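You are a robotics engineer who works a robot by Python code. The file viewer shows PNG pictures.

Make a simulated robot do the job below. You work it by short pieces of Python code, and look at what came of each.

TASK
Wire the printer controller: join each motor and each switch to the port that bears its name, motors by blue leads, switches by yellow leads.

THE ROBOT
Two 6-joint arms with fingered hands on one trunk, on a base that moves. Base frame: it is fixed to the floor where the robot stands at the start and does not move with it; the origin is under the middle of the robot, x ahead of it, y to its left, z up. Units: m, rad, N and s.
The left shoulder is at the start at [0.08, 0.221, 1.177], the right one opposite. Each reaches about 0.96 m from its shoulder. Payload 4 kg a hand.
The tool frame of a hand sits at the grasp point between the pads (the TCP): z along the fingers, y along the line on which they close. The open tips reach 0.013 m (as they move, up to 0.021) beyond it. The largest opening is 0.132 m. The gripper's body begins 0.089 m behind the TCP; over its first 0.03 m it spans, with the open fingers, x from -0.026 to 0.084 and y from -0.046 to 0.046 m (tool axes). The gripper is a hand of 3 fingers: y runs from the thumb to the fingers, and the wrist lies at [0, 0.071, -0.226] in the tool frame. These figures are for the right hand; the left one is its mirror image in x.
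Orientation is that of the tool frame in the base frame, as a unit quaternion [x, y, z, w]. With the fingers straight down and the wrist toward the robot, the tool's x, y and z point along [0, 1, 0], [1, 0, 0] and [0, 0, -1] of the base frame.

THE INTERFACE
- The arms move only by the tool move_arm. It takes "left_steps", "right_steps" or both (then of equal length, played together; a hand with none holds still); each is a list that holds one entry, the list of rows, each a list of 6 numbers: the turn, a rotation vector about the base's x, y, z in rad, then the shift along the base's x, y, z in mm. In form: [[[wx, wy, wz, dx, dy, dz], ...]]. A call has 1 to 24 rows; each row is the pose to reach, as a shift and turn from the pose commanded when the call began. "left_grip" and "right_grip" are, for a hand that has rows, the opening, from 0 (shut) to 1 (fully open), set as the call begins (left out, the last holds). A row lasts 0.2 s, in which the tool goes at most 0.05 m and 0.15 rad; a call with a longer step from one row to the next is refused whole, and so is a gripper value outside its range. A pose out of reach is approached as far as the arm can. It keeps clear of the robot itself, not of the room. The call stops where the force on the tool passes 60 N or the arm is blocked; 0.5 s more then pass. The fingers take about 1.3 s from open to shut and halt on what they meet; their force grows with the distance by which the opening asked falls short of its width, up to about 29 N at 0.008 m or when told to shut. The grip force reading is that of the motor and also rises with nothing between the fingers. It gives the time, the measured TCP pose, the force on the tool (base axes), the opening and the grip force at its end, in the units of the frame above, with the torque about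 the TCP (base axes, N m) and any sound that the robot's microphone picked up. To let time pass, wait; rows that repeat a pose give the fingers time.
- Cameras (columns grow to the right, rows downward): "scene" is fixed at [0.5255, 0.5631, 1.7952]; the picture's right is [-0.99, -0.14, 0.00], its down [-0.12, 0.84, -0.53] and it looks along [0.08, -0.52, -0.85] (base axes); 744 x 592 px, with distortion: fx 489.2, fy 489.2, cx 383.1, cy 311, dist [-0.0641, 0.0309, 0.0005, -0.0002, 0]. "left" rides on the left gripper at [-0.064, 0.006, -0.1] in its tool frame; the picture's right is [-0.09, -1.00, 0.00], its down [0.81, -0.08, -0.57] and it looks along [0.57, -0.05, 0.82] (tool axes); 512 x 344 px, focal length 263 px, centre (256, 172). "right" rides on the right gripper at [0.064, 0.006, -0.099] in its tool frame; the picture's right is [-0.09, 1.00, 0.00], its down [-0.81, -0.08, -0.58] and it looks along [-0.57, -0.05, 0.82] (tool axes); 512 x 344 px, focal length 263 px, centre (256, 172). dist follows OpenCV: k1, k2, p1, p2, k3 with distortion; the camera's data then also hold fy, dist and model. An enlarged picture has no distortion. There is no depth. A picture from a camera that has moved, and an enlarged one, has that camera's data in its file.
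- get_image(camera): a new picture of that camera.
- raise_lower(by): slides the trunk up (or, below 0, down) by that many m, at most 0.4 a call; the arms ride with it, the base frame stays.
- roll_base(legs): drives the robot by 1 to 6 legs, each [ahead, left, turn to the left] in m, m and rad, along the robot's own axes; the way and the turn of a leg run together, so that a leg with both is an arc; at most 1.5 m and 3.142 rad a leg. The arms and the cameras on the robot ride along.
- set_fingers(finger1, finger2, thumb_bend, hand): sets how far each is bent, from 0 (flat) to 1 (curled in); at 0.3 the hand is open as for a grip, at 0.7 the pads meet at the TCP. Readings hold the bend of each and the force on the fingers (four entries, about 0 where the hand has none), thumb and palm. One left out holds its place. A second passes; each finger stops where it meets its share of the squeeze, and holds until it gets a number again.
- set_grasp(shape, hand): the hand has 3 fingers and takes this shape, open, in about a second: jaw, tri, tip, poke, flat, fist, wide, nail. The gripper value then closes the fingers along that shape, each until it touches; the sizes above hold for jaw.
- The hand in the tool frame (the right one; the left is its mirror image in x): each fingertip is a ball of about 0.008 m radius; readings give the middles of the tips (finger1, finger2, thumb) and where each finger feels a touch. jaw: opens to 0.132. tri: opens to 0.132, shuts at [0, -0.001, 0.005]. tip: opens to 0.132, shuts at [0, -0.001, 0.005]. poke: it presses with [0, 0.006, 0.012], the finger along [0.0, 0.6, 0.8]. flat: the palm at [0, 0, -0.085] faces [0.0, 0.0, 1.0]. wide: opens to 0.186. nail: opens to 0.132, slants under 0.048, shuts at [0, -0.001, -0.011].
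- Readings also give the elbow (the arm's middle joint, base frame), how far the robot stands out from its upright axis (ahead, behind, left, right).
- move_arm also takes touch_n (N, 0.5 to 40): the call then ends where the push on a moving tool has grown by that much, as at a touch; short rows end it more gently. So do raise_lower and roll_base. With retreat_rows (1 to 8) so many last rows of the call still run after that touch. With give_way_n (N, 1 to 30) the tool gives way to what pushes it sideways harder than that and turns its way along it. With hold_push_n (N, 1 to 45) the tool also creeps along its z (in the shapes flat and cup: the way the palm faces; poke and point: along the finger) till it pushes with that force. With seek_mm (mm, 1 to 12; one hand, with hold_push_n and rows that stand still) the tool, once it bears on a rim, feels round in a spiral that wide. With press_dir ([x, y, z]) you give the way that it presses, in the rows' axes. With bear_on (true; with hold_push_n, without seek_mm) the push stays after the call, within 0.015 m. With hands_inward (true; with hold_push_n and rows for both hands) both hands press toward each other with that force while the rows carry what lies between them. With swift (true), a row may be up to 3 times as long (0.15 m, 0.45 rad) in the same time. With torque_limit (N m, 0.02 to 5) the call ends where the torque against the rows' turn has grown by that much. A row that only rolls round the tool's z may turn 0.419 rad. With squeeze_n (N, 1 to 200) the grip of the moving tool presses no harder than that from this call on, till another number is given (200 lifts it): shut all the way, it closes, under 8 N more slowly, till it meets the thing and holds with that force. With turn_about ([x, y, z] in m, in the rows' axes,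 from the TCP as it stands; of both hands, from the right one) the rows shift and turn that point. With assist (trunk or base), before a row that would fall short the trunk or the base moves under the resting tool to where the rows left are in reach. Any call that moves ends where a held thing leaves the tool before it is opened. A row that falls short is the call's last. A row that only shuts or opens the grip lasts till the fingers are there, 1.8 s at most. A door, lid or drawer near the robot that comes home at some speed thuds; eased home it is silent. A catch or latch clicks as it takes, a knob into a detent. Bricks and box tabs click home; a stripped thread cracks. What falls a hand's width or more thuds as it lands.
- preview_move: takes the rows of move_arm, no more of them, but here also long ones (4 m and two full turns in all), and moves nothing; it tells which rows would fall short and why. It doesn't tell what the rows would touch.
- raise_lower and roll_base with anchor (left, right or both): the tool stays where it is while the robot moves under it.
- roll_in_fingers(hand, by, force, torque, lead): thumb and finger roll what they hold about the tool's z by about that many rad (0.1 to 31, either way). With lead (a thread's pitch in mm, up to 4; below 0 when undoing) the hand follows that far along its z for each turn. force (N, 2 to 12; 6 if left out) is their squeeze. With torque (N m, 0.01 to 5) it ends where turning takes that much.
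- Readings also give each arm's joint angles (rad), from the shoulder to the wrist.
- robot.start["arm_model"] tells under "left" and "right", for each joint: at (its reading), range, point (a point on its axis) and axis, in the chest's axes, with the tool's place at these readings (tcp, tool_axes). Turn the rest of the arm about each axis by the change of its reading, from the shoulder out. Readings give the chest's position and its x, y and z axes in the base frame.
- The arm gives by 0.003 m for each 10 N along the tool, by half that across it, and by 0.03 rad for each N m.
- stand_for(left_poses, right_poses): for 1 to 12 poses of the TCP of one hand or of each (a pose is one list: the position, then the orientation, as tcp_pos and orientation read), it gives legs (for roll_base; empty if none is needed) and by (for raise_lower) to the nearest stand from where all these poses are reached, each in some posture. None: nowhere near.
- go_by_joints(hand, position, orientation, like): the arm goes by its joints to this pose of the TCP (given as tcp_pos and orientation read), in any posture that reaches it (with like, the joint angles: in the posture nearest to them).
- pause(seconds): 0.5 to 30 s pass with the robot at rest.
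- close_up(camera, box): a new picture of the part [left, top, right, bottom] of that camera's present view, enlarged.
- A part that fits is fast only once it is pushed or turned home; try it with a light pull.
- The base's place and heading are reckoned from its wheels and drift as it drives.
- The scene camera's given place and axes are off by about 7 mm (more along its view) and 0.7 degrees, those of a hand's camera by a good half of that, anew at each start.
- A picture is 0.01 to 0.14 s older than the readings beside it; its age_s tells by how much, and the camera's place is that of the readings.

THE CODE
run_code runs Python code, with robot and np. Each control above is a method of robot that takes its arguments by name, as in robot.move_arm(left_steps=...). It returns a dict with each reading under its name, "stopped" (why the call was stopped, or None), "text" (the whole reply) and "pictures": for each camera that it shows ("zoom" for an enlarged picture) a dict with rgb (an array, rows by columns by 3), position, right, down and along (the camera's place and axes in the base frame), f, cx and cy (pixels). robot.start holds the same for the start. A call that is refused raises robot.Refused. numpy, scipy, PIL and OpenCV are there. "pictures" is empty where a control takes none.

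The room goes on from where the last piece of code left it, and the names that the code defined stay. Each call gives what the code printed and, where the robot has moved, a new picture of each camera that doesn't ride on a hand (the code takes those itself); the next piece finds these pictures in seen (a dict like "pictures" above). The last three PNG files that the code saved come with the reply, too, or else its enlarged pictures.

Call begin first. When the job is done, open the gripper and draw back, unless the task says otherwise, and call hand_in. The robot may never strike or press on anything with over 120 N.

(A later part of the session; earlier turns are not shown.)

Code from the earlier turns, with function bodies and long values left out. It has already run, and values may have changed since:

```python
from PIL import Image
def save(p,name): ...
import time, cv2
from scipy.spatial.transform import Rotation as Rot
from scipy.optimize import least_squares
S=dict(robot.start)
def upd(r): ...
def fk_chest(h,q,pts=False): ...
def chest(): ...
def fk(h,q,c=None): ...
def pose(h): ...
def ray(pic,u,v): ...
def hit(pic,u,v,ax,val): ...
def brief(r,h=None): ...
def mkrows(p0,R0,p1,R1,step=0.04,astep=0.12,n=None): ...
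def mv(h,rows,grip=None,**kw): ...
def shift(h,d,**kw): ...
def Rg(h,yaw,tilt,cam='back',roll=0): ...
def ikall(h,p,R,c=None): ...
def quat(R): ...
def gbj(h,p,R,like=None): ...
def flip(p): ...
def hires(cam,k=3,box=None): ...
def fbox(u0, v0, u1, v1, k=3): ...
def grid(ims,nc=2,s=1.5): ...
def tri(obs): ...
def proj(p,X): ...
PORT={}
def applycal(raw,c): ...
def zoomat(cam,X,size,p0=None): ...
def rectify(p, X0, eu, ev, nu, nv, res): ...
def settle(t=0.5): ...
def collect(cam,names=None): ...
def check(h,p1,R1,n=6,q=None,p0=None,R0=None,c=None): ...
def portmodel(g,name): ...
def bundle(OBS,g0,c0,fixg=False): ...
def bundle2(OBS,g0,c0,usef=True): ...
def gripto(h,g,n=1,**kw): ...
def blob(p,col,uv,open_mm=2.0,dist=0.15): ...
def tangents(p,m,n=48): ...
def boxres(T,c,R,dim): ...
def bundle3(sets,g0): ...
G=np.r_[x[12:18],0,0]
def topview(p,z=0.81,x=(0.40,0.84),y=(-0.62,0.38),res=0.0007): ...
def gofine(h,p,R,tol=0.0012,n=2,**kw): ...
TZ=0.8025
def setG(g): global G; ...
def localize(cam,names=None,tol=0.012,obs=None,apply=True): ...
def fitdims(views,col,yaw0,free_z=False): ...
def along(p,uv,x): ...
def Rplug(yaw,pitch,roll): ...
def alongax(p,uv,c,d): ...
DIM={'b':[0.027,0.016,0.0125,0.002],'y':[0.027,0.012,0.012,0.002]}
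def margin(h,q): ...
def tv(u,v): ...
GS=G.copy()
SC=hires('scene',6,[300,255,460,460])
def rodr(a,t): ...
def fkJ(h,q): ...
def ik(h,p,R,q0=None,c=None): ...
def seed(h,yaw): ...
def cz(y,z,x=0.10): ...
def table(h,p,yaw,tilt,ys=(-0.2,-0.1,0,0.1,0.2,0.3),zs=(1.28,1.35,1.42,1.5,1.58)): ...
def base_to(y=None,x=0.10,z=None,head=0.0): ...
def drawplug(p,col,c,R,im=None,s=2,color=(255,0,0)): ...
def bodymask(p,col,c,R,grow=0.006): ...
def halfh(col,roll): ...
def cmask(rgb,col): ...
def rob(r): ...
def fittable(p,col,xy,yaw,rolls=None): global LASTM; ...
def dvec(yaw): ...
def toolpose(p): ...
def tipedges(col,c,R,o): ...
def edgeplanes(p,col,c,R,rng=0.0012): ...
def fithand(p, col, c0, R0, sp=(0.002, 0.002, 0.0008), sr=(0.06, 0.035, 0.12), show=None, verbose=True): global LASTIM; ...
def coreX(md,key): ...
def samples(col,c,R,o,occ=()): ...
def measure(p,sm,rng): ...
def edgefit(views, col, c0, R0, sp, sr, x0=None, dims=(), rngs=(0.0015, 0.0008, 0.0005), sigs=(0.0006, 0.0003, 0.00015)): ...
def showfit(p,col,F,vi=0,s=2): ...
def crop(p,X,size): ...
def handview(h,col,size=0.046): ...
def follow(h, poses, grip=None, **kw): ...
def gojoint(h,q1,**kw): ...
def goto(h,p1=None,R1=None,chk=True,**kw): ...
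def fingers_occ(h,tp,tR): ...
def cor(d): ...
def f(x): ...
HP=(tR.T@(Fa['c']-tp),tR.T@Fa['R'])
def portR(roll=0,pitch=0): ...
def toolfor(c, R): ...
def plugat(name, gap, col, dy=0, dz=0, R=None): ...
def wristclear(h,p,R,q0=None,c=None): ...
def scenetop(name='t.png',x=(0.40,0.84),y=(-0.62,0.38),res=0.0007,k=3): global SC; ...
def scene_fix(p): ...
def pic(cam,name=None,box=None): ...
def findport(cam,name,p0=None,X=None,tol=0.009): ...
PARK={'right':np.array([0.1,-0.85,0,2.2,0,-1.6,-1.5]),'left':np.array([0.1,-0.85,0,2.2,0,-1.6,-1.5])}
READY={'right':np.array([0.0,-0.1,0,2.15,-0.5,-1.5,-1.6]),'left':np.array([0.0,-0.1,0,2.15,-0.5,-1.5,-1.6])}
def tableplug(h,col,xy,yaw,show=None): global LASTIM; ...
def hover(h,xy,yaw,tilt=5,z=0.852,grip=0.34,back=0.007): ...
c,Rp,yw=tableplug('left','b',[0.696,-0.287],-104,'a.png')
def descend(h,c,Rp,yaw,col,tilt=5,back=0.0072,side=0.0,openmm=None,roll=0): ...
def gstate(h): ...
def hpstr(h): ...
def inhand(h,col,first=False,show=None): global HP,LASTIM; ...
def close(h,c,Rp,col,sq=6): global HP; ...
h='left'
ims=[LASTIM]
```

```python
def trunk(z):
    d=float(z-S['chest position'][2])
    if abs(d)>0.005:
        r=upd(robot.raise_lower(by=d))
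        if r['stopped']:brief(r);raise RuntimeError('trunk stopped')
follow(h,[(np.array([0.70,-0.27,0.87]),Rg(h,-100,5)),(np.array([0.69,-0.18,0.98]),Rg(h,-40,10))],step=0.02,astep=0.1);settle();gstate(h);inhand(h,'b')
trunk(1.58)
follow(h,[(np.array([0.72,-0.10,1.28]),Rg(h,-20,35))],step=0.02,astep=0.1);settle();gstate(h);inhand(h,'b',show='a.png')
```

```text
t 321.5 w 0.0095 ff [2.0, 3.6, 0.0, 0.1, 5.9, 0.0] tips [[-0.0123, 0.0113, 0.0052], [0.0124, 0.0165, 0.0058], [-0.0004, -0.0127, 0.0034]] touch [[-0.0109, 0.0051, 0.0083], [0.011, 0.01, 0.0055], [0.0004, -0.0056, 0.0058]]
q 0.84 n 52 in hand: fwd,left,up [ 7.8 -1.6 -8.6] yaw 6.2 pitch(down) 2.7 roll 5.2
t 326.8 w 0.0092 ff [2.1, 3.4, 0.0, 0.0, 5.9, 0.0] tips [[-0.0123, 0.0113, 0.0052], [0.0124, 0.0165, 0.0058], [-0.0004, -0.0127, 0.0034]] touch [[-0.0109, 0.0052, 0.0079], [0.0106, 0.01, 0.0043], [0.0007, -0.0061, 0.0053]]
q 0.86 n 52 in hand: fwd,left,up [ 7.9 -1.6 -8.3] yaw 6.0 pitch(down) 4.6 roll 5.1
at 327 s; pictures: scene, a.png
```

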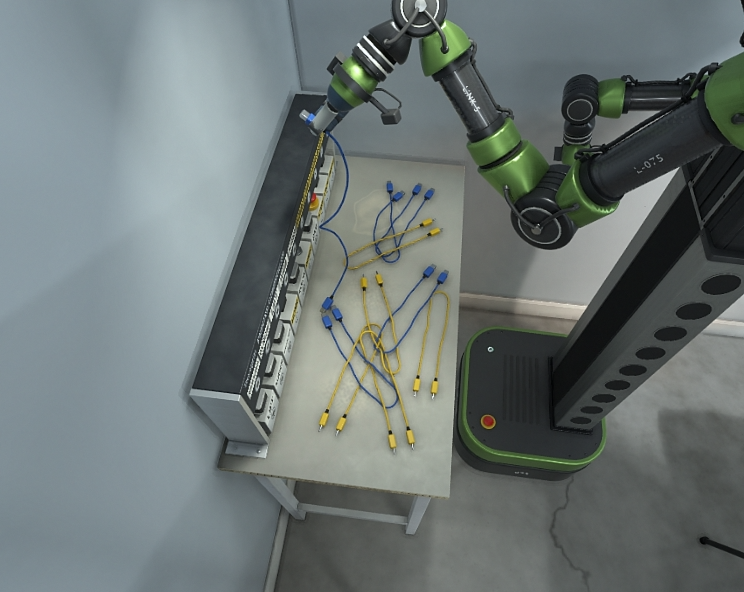

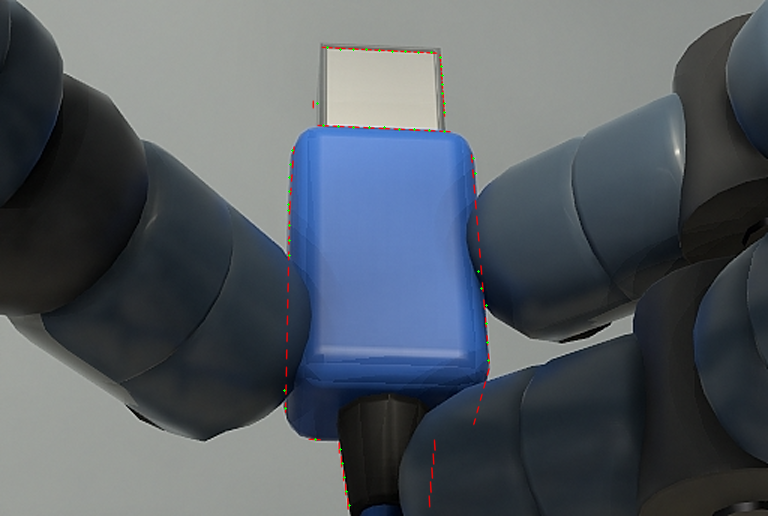

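```python
follow(h,[(np.array([0.72,-0.09,1.41]),Rg(h,-25,50)),(np.array([0.71,-0.30,1.41]),Rg(h,-35,50))],step=0.015,astep=0.1);settle(2);gstate(h)
a=pic('scene')['rgb'][:330,220:520]
follow(h,[(np.array([0.71,-0.30,1.37]),Rg(h,-30,48)),(np.array([0.72,-0.16,1.22]),Rg(h,-20,30))],step=0.015)
b=pic('scene')['rgb'][:330,220:520]
trunk(1.53)
follow(h,[(np.array([0.72,-0.02,1.05]),Rg(h,-15,20))],step=0.015)
trunk(1.41)
follow(h,[(np.array([0.72,0.07,0.88]),Rg(h,-10,10))],step=0.015);settle();gstate(h);inhand(h,'b')
Image.fromarray(grid([a,b],2,1.5)).save('a.png');save(flip(hires(h,2)),'b.png')
```

```text
t 334.7 w 0.0088 ff [1.0, 4.1, 0.0, 0.0, 5.0, 0.1] tips [[-0.0119, 0.0093, 0.0035], [0.0124, 0.0165, 0.0058], [-0.0004, -0.0127, 0.0034]] touch [[-0.0103, 0.0051, 0.0106], [0.0106, 0.01, 0.0046], [0.0009, -0.0059, 0.0048]]
t 348.2 w 0.0088 ff [1.5, 4.1, 0.0, 0.1, 5.1, 0.0] tips [[-0.0119, 0.0093, 0.0035], [0.0124, 0.0165, 0.0058], [-0.0001, -0.0121, 0.0037]] touch [[-0.0098, 0.0063, 0.0123], [0.0095, 0.0102, 0.0048], [0.0014, -0.006, 0.0053]]
q 0.56 n 51 in hand: fwd,left,up [ 9.2 -1.6 -7.9] yaw 7.2 pitch(down) 4.3 roll 2.3
at 348 s; pictures: scene, a.png, b.png
```

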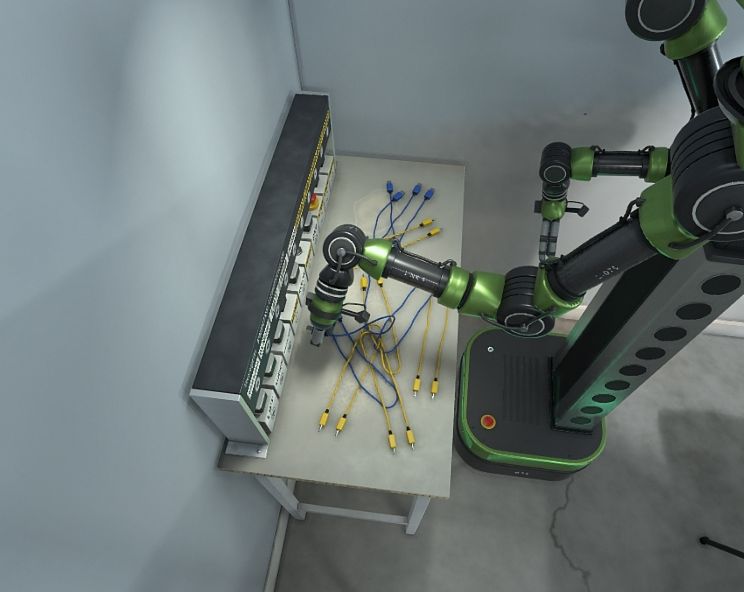

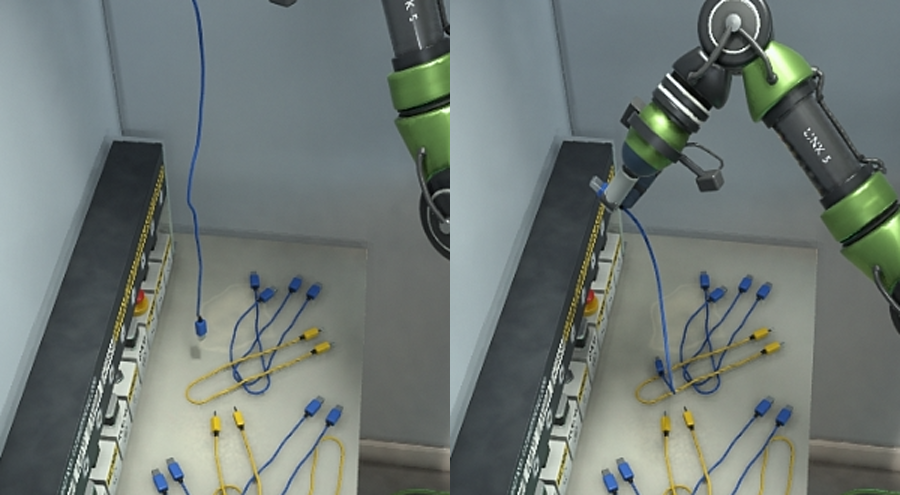

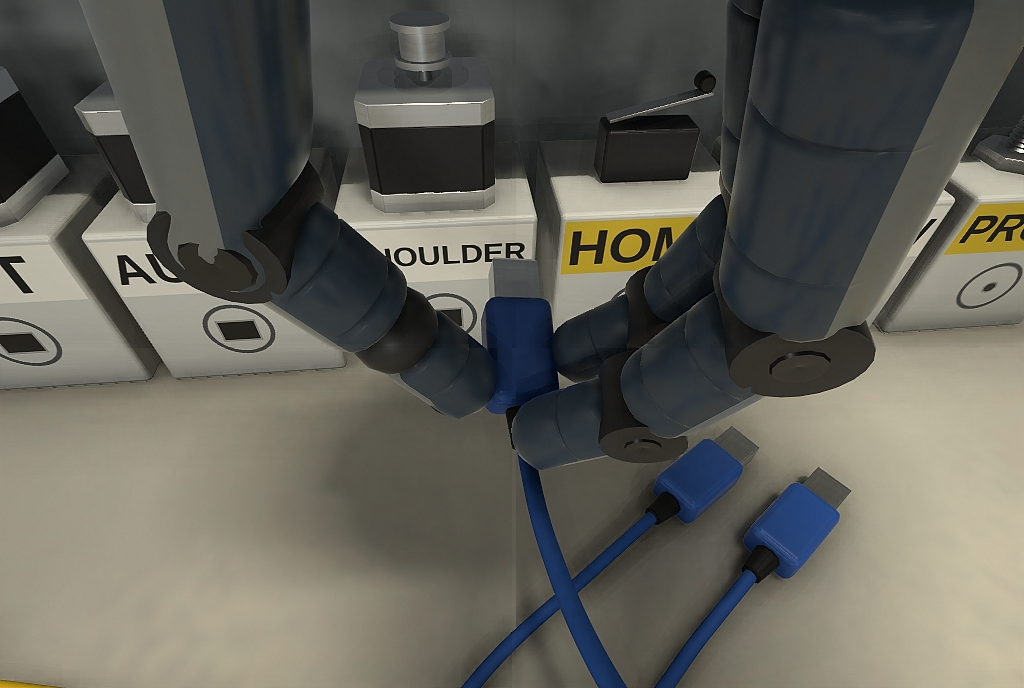

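```python
a=LASTIM
gofine(h,np.array([0.735,0.095,0.845]),Rg(h,-5,0),tol=0.003)
r=mv(h,[[0,0,0,0,0,-1.5*k] for k in range(1,22)],touch_n=1.5);brief(r,h)
gripto(h,0.26);settle()
shift(h,[0,0,0.035],quiet=True);gripto(h,0.36);settle()
c,Rp,yw=tableplug(h,'b',[0.742,0.094],0)
Image.fromarray(grid([a,LASTIM],2,1)).save('a.png')
```

```text
left p [0.7336, 0.0954, 0.8188] F [-0.4, 1.0, 0.0] T [-0.02, 0.01, 0.0] w 0.0089 g 6.6 ff [2.0, 4.1, 0.0, 0.1, 5.5, 0.1] q [-0.096, 0.475, 0.0, 1.065, -0.695, -1.552, -1.543]
STOPPED: stopped in row 20 (left hand): the force on the tool changed by as much as was asked; the commanded pose now lies on the row's line, as far along as the tool got
  txt: left joints allow a turn about the tool's z of: [1.222, -4.712] | stopped in row 20 (left hand): the force on the tool changed by as much as was asked; the commanded pose now lies on the row's line, as far along as the tool got
plug [0.751  0.0877 0.8081] yaw -6.7 roll -0.0 pitch -1.0 res mm 0.93
edge fit q 0.08 [0.7518 0.0885 0.8081] yaw,pitch(down),roll [-9.5  0.9 -1. ]
at 358 s; pictures: scene, a.png
```

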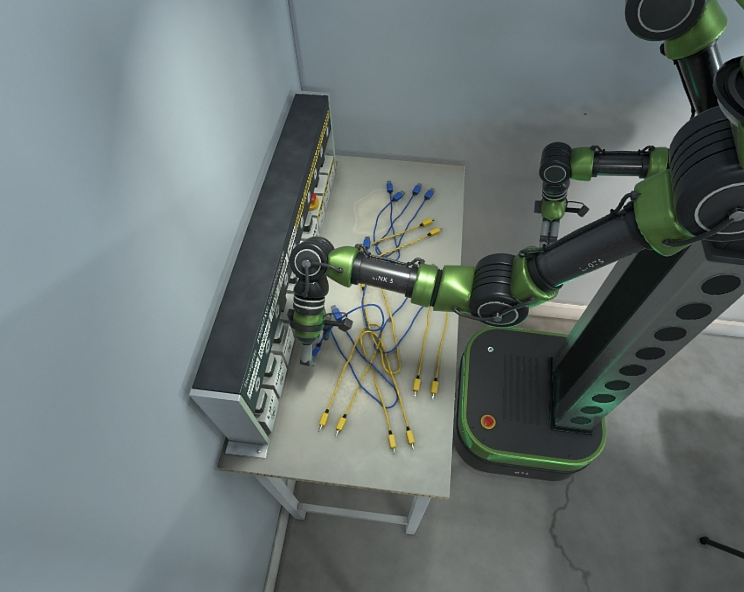

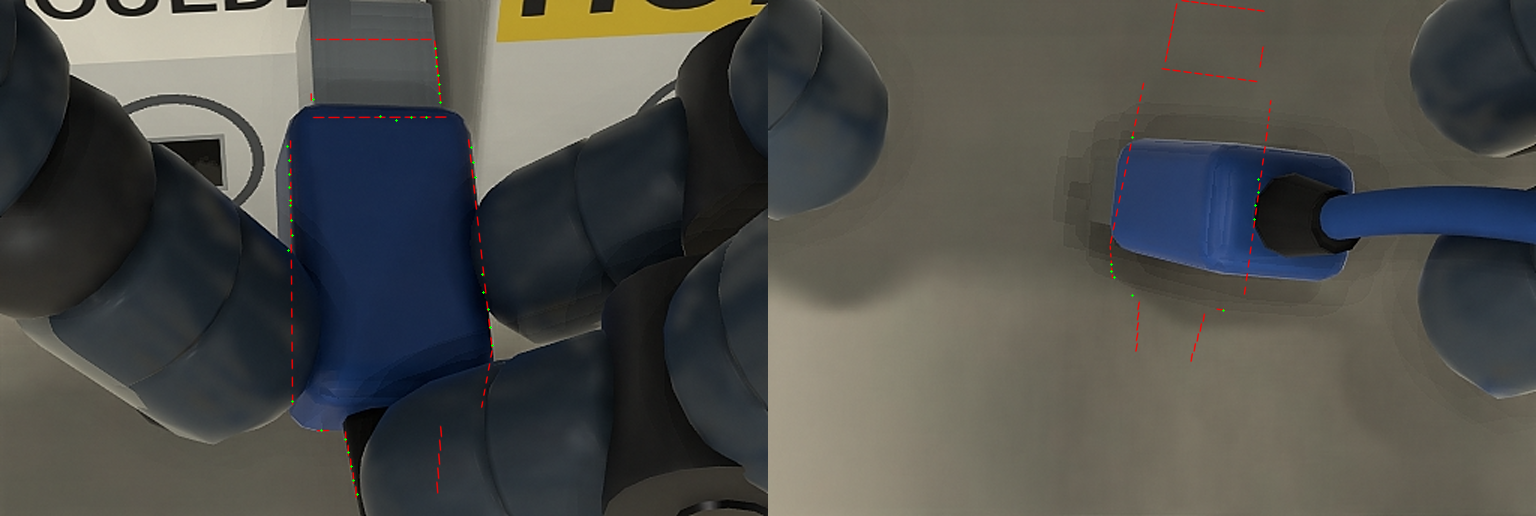

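```python
save(flip(hires(h,2)),'a.png');pic('scene','b.png',[280,290,380,380]);gstate(h)
```

```text
t 357.8 w 0.0472 ff [0.1, 0.1, 0.1, 0.1, 0.0, 0.0] tips [[-0.0114, 0.0319, 0.0051], [0.0116, 0.0318, 0.0051], [0.001, -0.0331, 0.0048]] touch [[-0.011, 0.0055, 0.0115], [0.01, 0.0101, 0.0049], [0.0004, -0.0063, 0.0047]]
at 358 s; pictures: a.png, b.png
```

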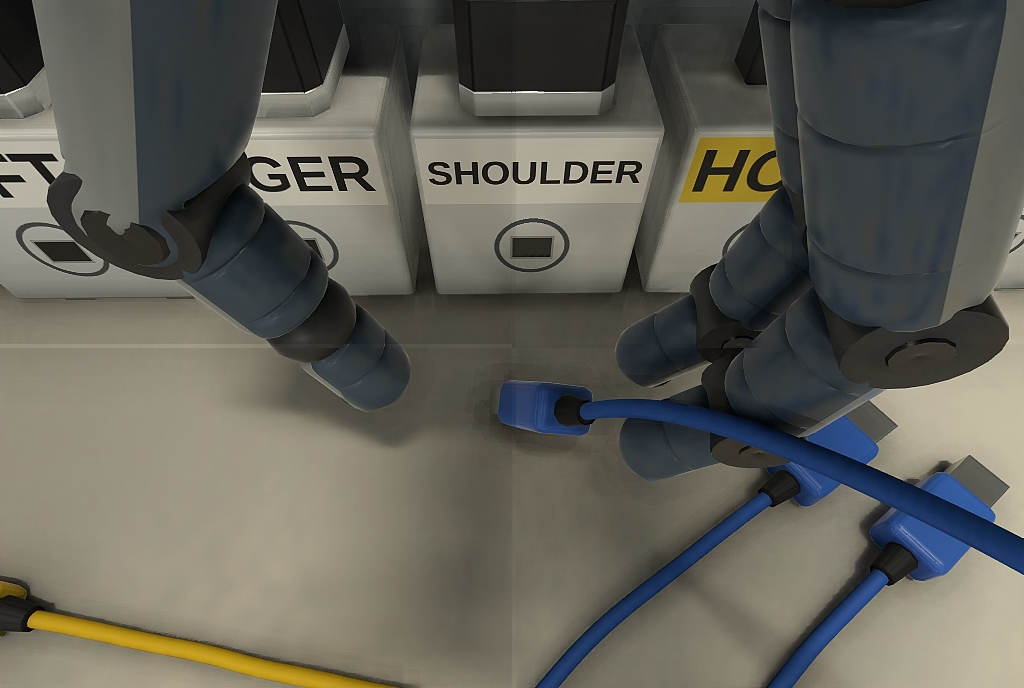

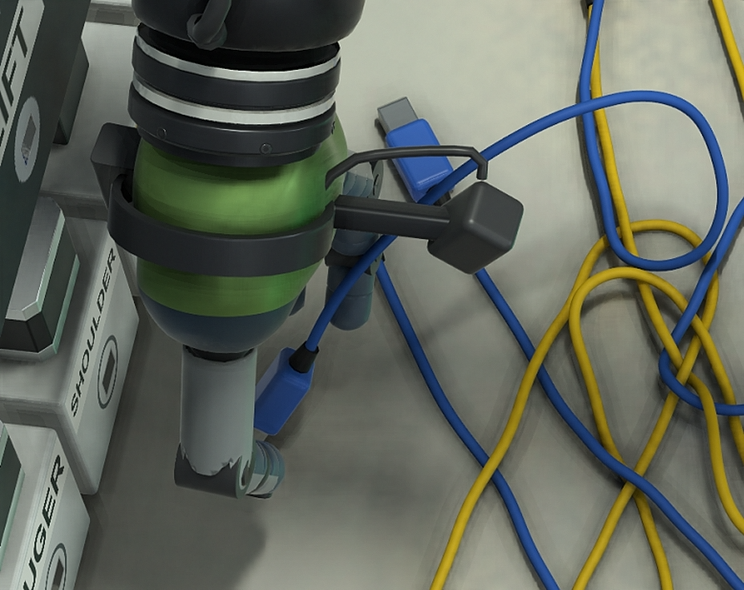

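```python
shift(h,[0.006,0,-0.015],quiet=True,step=0.005);gripto(h,0.95);settle()
save(flip(hires(h,2)),'a.png')
```

```text
at 361 s; pictures: scene, a.png
```

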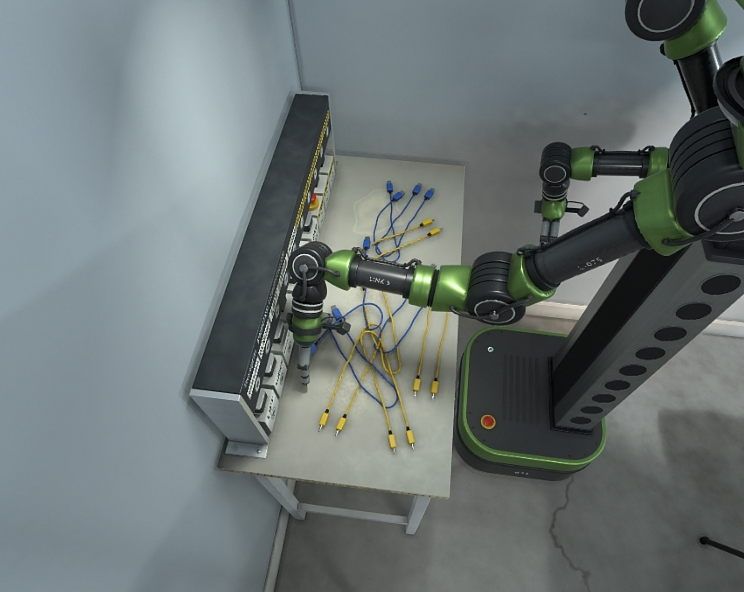

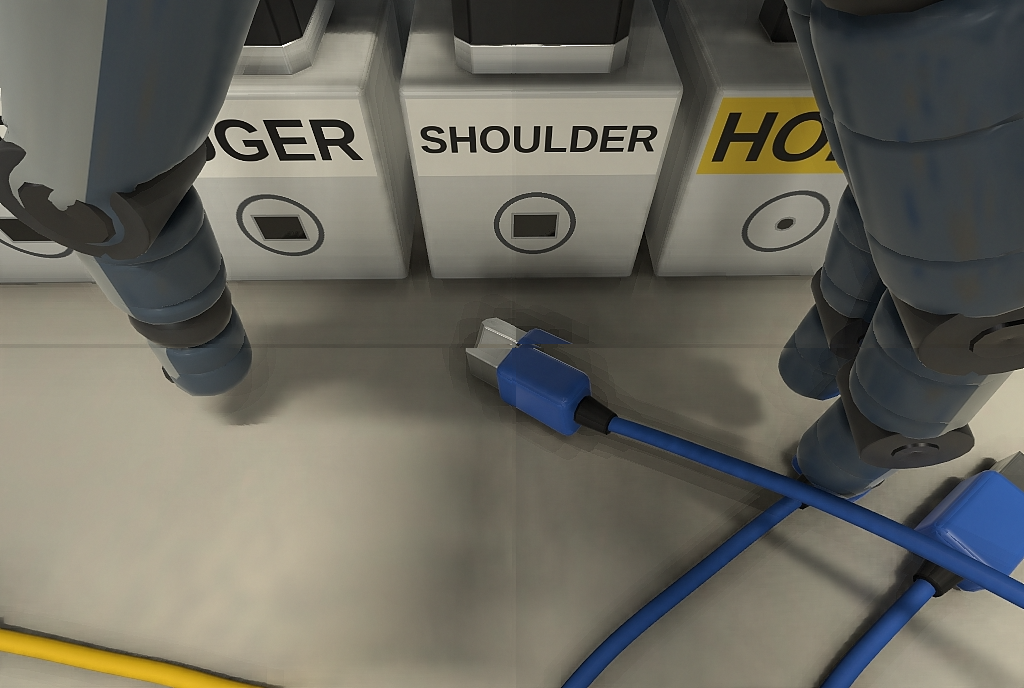

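```python
def fittable(p,col,xy,yaw,rolls=None,verbose=True):
    best=None;c=np.r_[xy[:2],TZ+.006];R=Rplug(np.radians(yaw),0,0);yw=np.radians(yaw)
    for it in range(2):
        m=bodymask(p,col,c,R,0.013 if it==0 else 0.004);T=tangents(p,m);best=None
        for r0 in (rolls or ((0,np.pi/2) if col=='b' else (0,0.5,-0.5))):
          for dy in((0,-.4,.4) if it==0 else(0,)):
            def f(x):
                return np.r_[rob(boxres(T,np.r_[x[:2],TZ+halfh(col,x[3])+x[4]],Rplug(x[2],x[5],x[3]),DIM[col])/3e-4),x[4]/0.0003,x[5]/0.01,(x[3]-r0)/(0.03 if col=='b' else 0.5)]
            s=least_squares(f,np.r_[c[:2],yw+dy,r0,0,0],x_scale=[1e-3,1e-3,.1,.1,1e-3,.1])
            if best is None or s.cost<best.cost:best=s
        x=best.x;c=np.r_[x[:2],TZ+halfh(col,x[3])+x[4]];R=Rplug(x[2],x[5],x[3]);yw=x[2]
    if verbose:print('plug',c,'yaw %.1f roll %.1f pitch %.1f'%tuple(np.degrees(x[[2,3,5]])),'res mm %.2f'%(np.std(best.fun[:len(T)])*.3))
    global LASTM;LASTM=m
    return c,R
c,Rp,yw=tableplug(h,'b',[0.752,0.09],55,'a.png')
```

```text
plug [0.7553 0.0807 0.8097] yaw 61.6 roll 2.9 pitch 0.3 res mm 0.17
edge fit q 0.67 [0.7548 0.0805 0.8103] yaw,pitch(down),roll [60.6 -0.5  3.7]
at 361 s; pictures: a.png
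```

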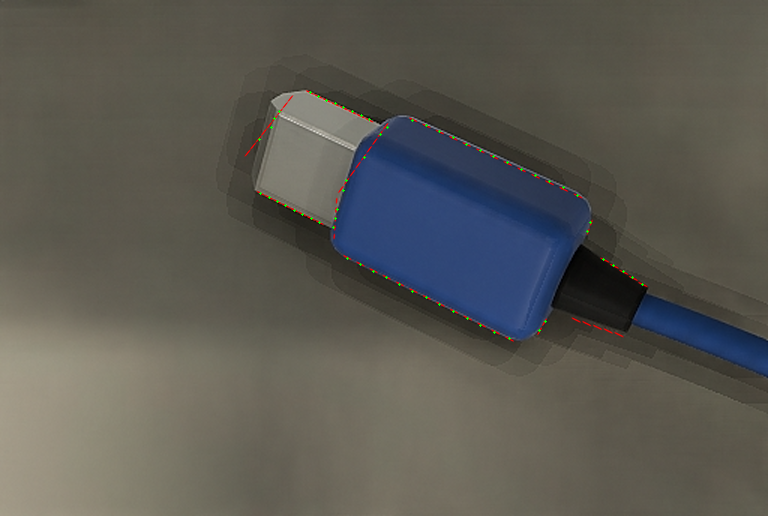

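```python
p0=pic(h);zz=flip(zoomat(h,c,0.05,p0))
for r0 in np.radians([-75,-60,-45,-30,0,30,60,90]):
    cc=c.copy();cc[2]=TZ+halfh('b',r0)
    F=edgefit([(zz,())],'b',cc,Rplug(np.radians(61),0,r0),(.003,.003,.001),(.15,.06,.08));print(round(F['q'],2),F['c'],np.degrees(Rot.from_matrix(F['R']).as_euler('ZYX')).round(1))
goto(h,[0.72,0.16,0.90],Rg(h,-30,20),quiet=True);goto(h,[0.62,0.2,0.93],Rg(h,-50,25),quiet=True);settle()
save(flip(hires(h,2)),'b.png')
gojoint(h,READY[h]);gojoint(h,PARK[h])
scenetop('a.png',y=(-0.55,0.3),res=0.00055,k=4)
```

```text
0.81 [0.7539 0.0808 0.8122] [ 59.9   1.5 -61.1]
0.81 [0.7541 0.0808 0.812 ] [ 59.9   1.4 -59.9]
0.8 [0.754  0.0808 0.8122] [ 59.8   1.5 -60.1]
0.42 [0.755  0.0804 0.8116] [ 60.1   0.8 -27.6]
0.69 [0.7548 0.0805 0.8104] [61.8 -2.4  5.4]
0.68 [0.7535 0.081  0.8132] [60.7  0.1 10. ]
0.28 [0.7541 0.0806 0.8118] [62.  -0.5 53.3]
0.8 [0.754  0.0808 0.8122] [ 59.9   1.5 117.8]
path lowest z 0.931 max x 0.621
path lowest z 0.807 max x 0.574
at 373 s; pictures: scene, b.png, a.png
```

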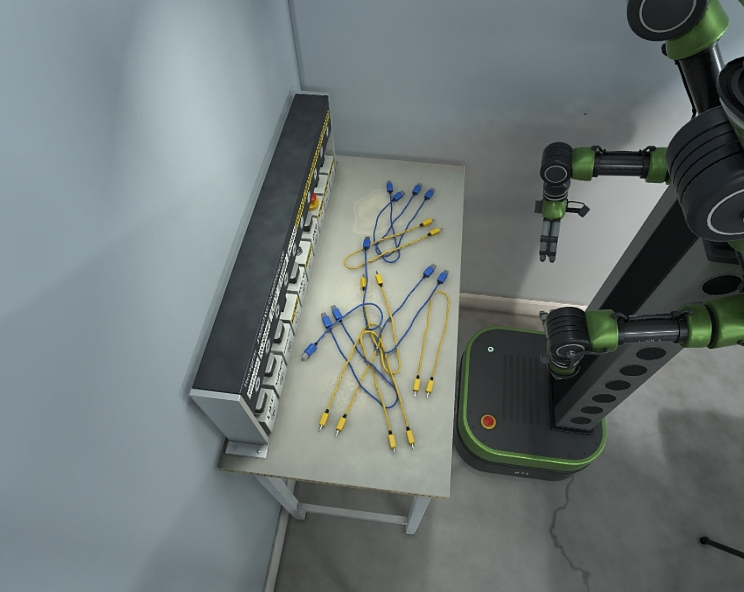

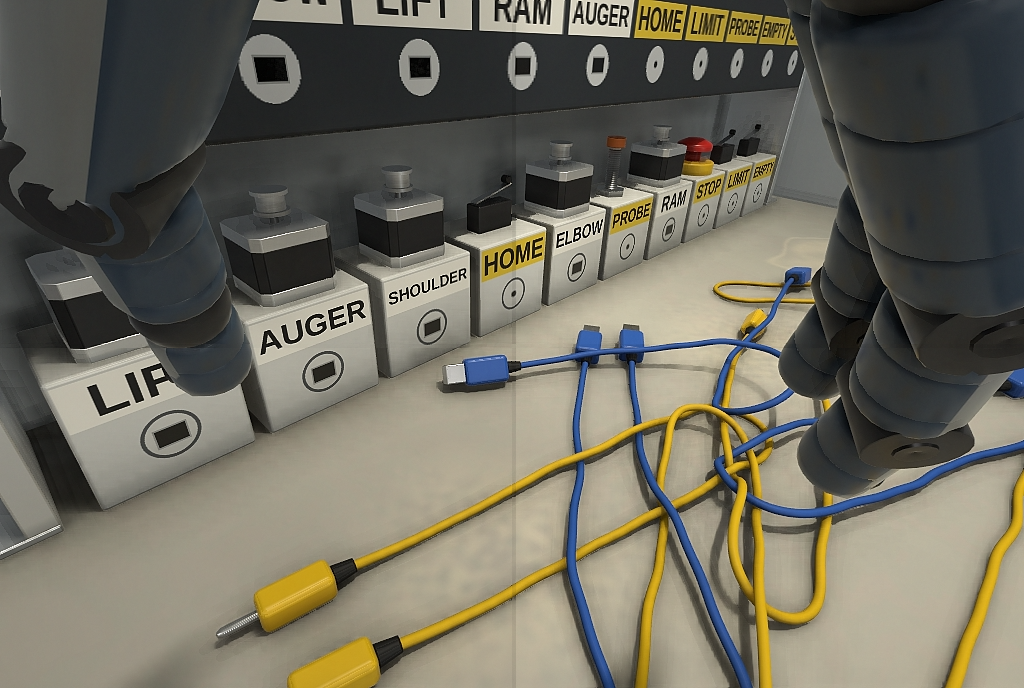

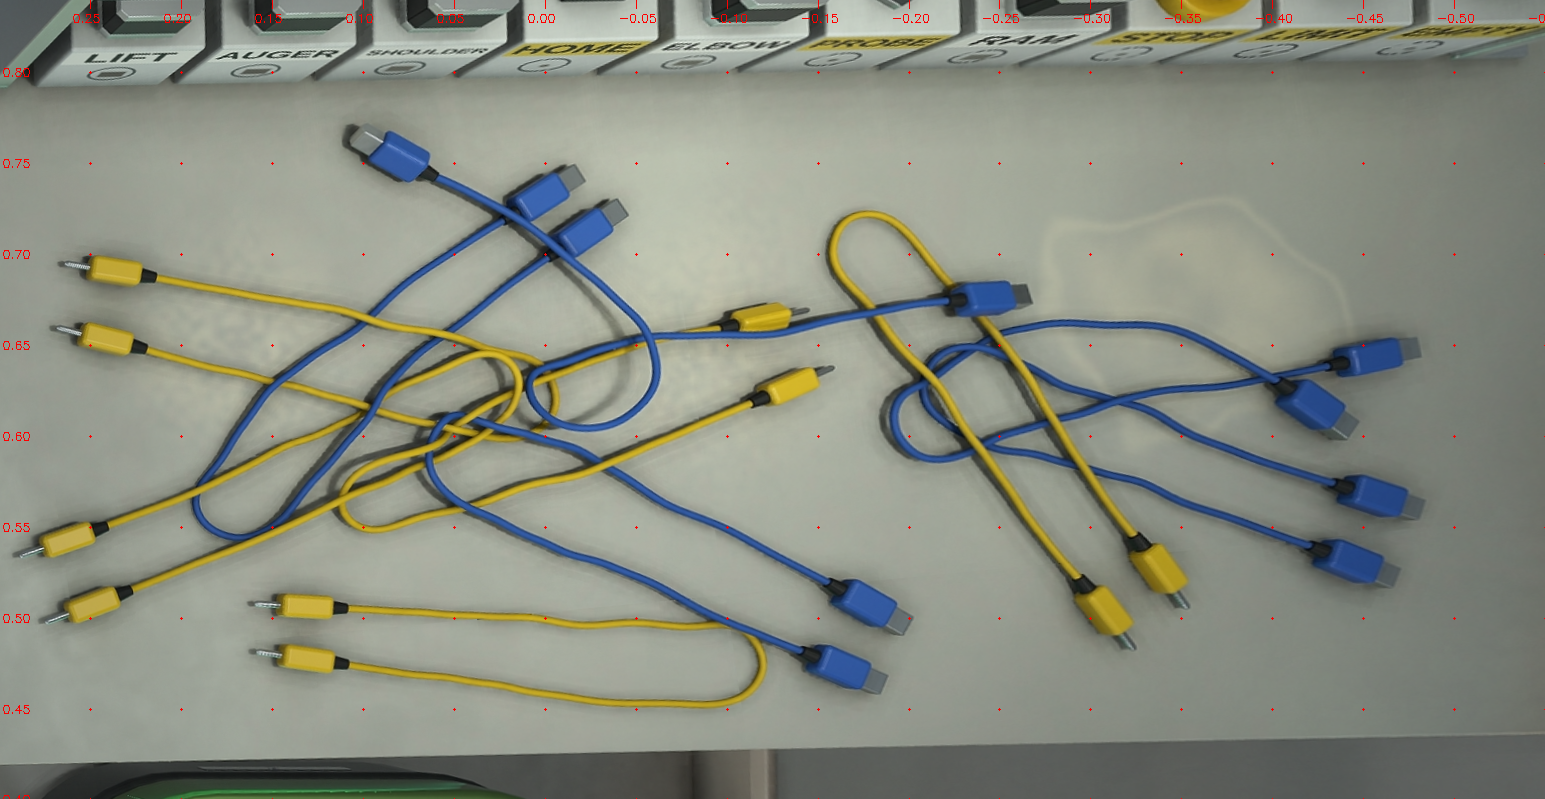

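```python
def spheres(h,p,R,q,c=None,half=None):
    s=1 if h=='right' else -1
    w=(S[h+'_width']/2+0.008) if half is None else half
    kn=max(0.040,w*0.55+0.026)
    L=[((x,y,z),r) for x in(-.012,.012) for(y,z),r in(((w,.005),.009),((kn,-.04),.011),((.035,-.085),.012))]
    L+=[((0,-w,.004),.009),((0,-kn,-.04),.012),((0,-.035,-.085),.013),((0,-.015,-.112),.028),((0,.015,-.112),.028),((0,.01,-.15),.03),((0,.04,-.19),.032),((s*.07,.006,-.112),.022)]
    X=[p+R@np.array(a) for a,r in L];rad=[r for a,r in L]
    c=chest() if c is None else c
    _,_,_,P,A=fkJ(h,q);P=P@c[1].T+c[0];a=c[1]@A[4]
    for k in(-.012,.012):X.append(P[4]+k*a);rad.append(.040)
    for k in np.linspace(0.15,1,5):X.append(P[4]+(P[2]-P[4])*k);rad.append(.048+.02*(k==1))
    return np.array(X),np.array(rad)
def clearance(h,p,R,q,c=None,half=None):
    X,r=spheres(h,p,R,q,c,half);R0=portR();Y=(X-np.r_[G[:2],0])@R0  # panel frame: x 0 at the face, y 0 at HOME port
    def box(lo,hi): return (np.linalg.norm(np.maximum(0,np.maximum(np.array(lo)-Y,Y-np.array(hi))),axis=1)-r).min()
    return dict(table=box([-.375,-.43,.70],[.1,.52,TZ]),panel=box([0,-.37,0],[.1,.45,1.056]),back=(0.088-Y[:,0]-r).min(),side=(Y[:,1]+.425-r).min(),shelf=box([-.36,.81,0],[.1,3,2]))
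def vet(h,seq,c=None,q=None,table=0.035,panel=0.008,half=None,quiet=False):
    q=np.array(S[h+'_joint angles']) if q is None else q;worst={};mm=9
    p0,R0=pose(h);c0=clearance(h,p0,R0,q,c,half) if c is None else None
    for p,R in seq:
        q1,e=ik(h,p,R,q,c)
        if e>0.003 or np.abs(q1-q).max()>0.7: raise RuntimeError('unreachable %s %s e=%.4f q=%s'%(h,p.round(3),e,q1.round(2)))
        q=q1;mm=min(mm,margin(h,q))
        for k,v in clearance(h,p,R,q,c,half).items():worst[k]=min(worst.get(k,9),v)
    lim=dict(table=table,panel=panel,back=0.02,side=0.02,shelf=0.05)
    bad={k:round(v,3) for k,v in worst.items() if v<min(lim[k],(c0[k]-0.002) if c0 else 9)}
    if bad: raise RuntimeError('too close %s %s'%(h,bad))
    return q,mm,worst
def densify(p0,R0,poses,step,astep):
    seq=[];pp,RR=p0,R0
    for p,R in poses:
        for row in mkrows(pp,RR,np.array(p,float),R,step,astep):
            seq.append((pp+np.array(row[3:])/1000,Rot.from_rotvec(row[:3]).as_matrix()@RR))
        pp,RR=np.array(p,float),R
    return seq
def follow(h,poses,grip=None,step=0.04,astep=0.12,table=0.035,panel=0.008,**kw):
    p0,R0=pose(h);seq=densify(p0,R0,poses,step,astep)
    vet(h,seq,table=table,panel=panel,half=None if grip is None else max(grip*.066,S[h+'_width']/2)+.008)
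    i=0
    while i<len(seq):
        ch=[]
        for p,R in seq[i:i+24]:
            w=Rot.from_matrix(R@R0.T).as_rotvec()
            if np.linalg.norm(w)>2.6:break
            ch.append(list(w)+list((p-p0)*1000))
        r=mv(h,ch,grip,**kw);i+=len(ch);p0,R0=seq[i-1]
        if r['stopped'] or 'out of reach' in r['text']: brief(r,h);raise RuntimeError('move ended early')
    return r
def gojoint(h,q1,**kw):
    q0=np.array(S[h+'_joint angles']);n=int(np.abs(q1-q0).max()/0.08)+1
    return follow(h,[fk(h,q0+(q1-q0)*k/n)[:2] for k in range(1,n+1)],**kw)
def park(h):
    if S['chest position'][2]<1.52:trunk(1.53)
    gojoint(h,READY[h],grip=0.4);gojoint(h,PARK[h])
def unpark(h):
    if S['chest position'][2]<1.52:trunk(1.53)
    gojoint(h,READY[h])
trunk(1.53);gripto('left',0.4)
base_to(0.30);unpark('right');h='right'
follow(h,[([0.68,0.12,1.0],Rg(h,0,20))],grip=1.0);trunk(1.41);settle();localize(h)
follow(h,[([0.735,0.10,0.86],Rg(h,10,10))]);settle()
def tableplug(h,col,xy,yaw,show=None,anyroll=True):
    p0=pic(h);zz=flip(zoomat(h,np.r_[xy[:2],TZ+.006],0.062,p0));tp,tR=toolpose(p0);occ=fingers_occ(h,tp,tR)
    c,R=fittable(zz,col,xy,yaw,verbose=False);yw=np.arctan2(R[1,0],R[0,0]);Fs=[]
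    for r0 in np.radians(([0,-30,30,-60,60,90] if col=='b' else [0,-22,22,45])):
        cc=c.copy();cc[2]=TZ+halfh(col,r0)
        F=edgefit([(zz,occ)],col,cc,Rplug(yw,0,r0),(.002,.002,.0006),(.1,.03,.08));Fs.append(F)
        if r0==0 and F['q']>0.84:break
    F=max(Fs,key=lambda F:F['tot']+(2 if F is Fs[0] else 0))
    e=np.degrees(Rot.from_matrix(F['R']).as_euler('ZYX'));print('table fit q %.2f'%F['q'],F['c'],'yaw,pitch(down),roll',e.round(1))
    global LASTIM;LASTIM=showfit(zz,col,F,s=1.5)
    if show:Image.fromarray(LASTIM).save(show)
    return F['c'],F['R'],e[0]
c,Rp,yw=tableplug(h,'b',[0.754,0.081],60,'a.png')
```

```text
base [0.1017, 0.3015, -0.001] chest z 1.532 out [0.29, 0.29, 0.298, 0.301]
loc 3 ports; d [ 0.0006 -0.0059  0.0002  0.0004  0.     -0.0001 -0.0001] med res mm 0.009
table fit q 0.83 [0.7551 0.0749 0.8122] yaw,pitch(down),roll [ 60.3  -0.1 -61.5]
at 391 s; pictures: scene, a.png
```

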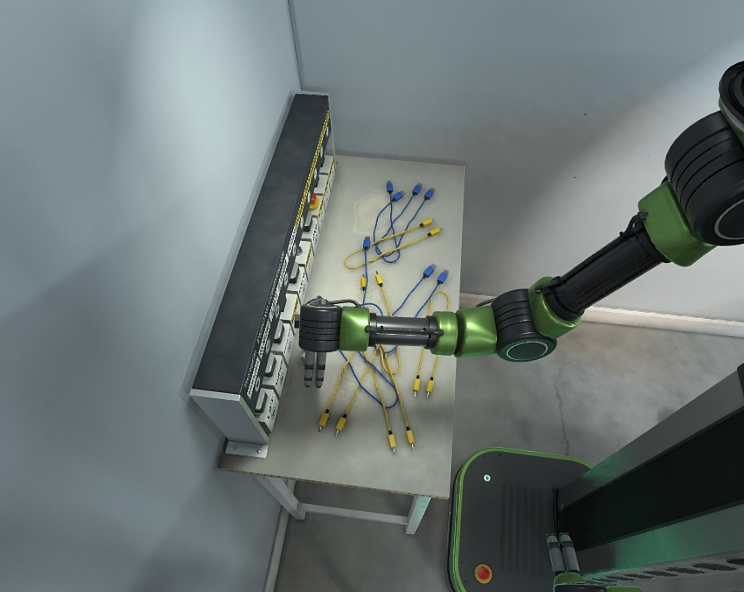

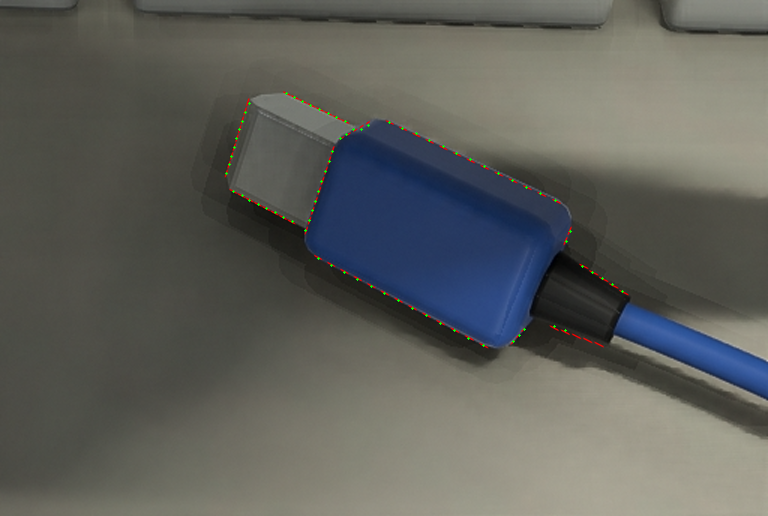

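```python
def W(x,y,yaw=None):
    a=G[2]-GS[2];v=Rot.from_euler('z',a).as_matrix()[:2,:2]@(np.array([x,y])-GS[:2])+G[:2]
    return v if yaw is None else (v,yaw+np.degrees(a))
def scenetop(name='t.png',x=(0.40,0.84),y=(-0.62,0.38),res=0.0007,k=3):
    global SC,G
    keep=G;G=GS
    try:
        Xs=np.array([[a,b,0.81] for a in x for b in y]);p0=pic('scene');p0.pop('dist',None);uv=proj(p0,Xs)
        SC=hires('scene',k,[uv[:,0].min()-5,uv[:,1].min()-5,uv[:,0].max()+5,uv[:,1].max()+5])
    finally: G=keep
    Image.fromarray(topview(SC,x=x,y=y,res=res)).save(name)
R=Rg(h,0,10);th=R@np.array(S[h+'_fingertips'][2]);lf=dvec(yw+90)
def tz(v,z): v=np.array(v,float).copy();v[2]=TZ+z;return v
follow(h,[(tz(c+0.022*lf,0.045)-th,R)],table=0.02)
gofine(h,tz(c+0.022*lf,0.0225)-th,R,step=0.01)
r=goto(h,tz(c-0.010*lf,0.0215)-th,R,step=0.003,touch_n=4);settle()
a=flip(pic(h))
shift(h,[0,0,0.03],step=0.01,quiet=True)
follow(h,[([0.735,0.08,0.86],Rg(h,10,10))],table=0.02);settle()
c,Rp,yw=tableplug(h,'b',c-0.009*lf,60)
Image.fromarray(grid([cv2.resize(a['rgb'],None,fx=1.5,fy=1.5),LASTIM],2,1)).save('a.png')
```

```text
right p [0.7633, 0.1474, 0.8273] F [-0.6, 0.5, 0.3] T [0.0, 0.01, 0.05] w 0.1317 g 0.0 ff [0.0, 0.0, 0.0, 0.1, 0.0, 0.0] q [-0.246, 0.529, 0.0, 0.988, -0.71, -1.559, -1.243]
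  txt: right joints allow a turn about the tool's z of: [4.363, -1.571]
table fit q 0.58 [0.7577 0.0738 0.8113] yaw,pitch(down),roll [ 60.1   1.8 -26.5]
at 399 s; pictures: scene, a.png
```

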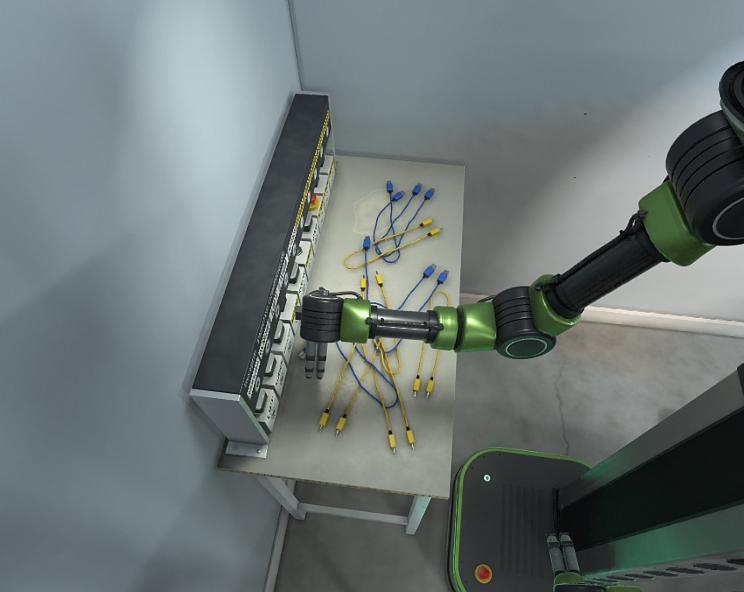

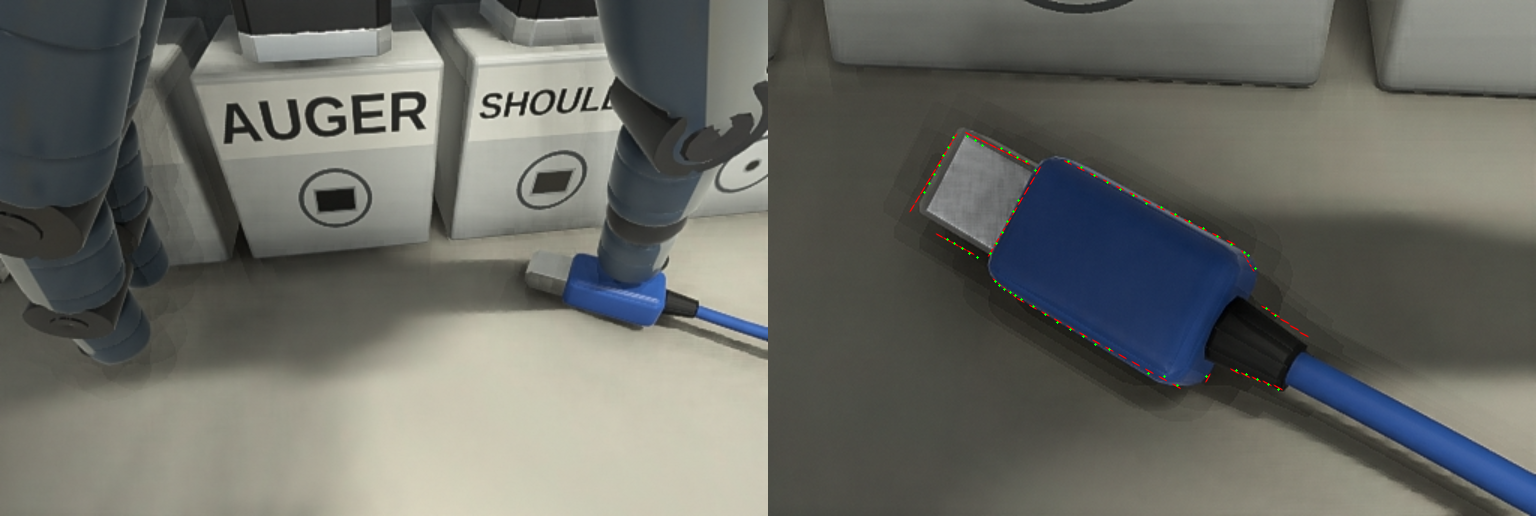

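```python
follow(h,[(tz(c+0.016*lf,0.04)-th,R)],table=0.02)
gofine(h,tz(c+0.016*lf,0.019)-th,R,step=0.01)
r=goto(h,tz(c-0.014*lf,0.0185)-th,R,step=0.003,touch_n=5);settle();print(S['right_finger forces'])
a=flip(zoomat(h,c,0.06))
shift(h,[0,0,0.03],step=0.005,quiet=True)
follow(h,[([0.735,0.08,0.86],Rg(h,10,10))],table=0.02);settle()
c,Rp,yw=tableplug(h,'b',c-0.009*lf,60)
Image.fromarray(grid([cv2.resize(a['rgb'],None,fx=1.5,fy=1.5),LASTIM],2,1)).save('a.png')
```

```text
right p [0.7684, 0.1419, 0.8257] F [0.4, 0.8, 0.2] T [-0.05, 0.03, -0.01] w 0.1317 g 0.0 ff [0.0, 0.0, 0.1, 0.0, 0.6, 0.1] q [-0.237, 0.55, 0.0, 0.946, -0.717, -1.536, -1.232]
  txt: right joints allow a turn about the tool's z of: [4.538, -1.571]
[0.0, 0.1, 0.0, 0.1, 0.6, 0.1]
table fit q 0.72 [0.7628 0.0734 0.809 ] yaw,pitch(down),roll [ 56.8   1.6 -20.4]
at 410 s; pictures: scene, a.png
```

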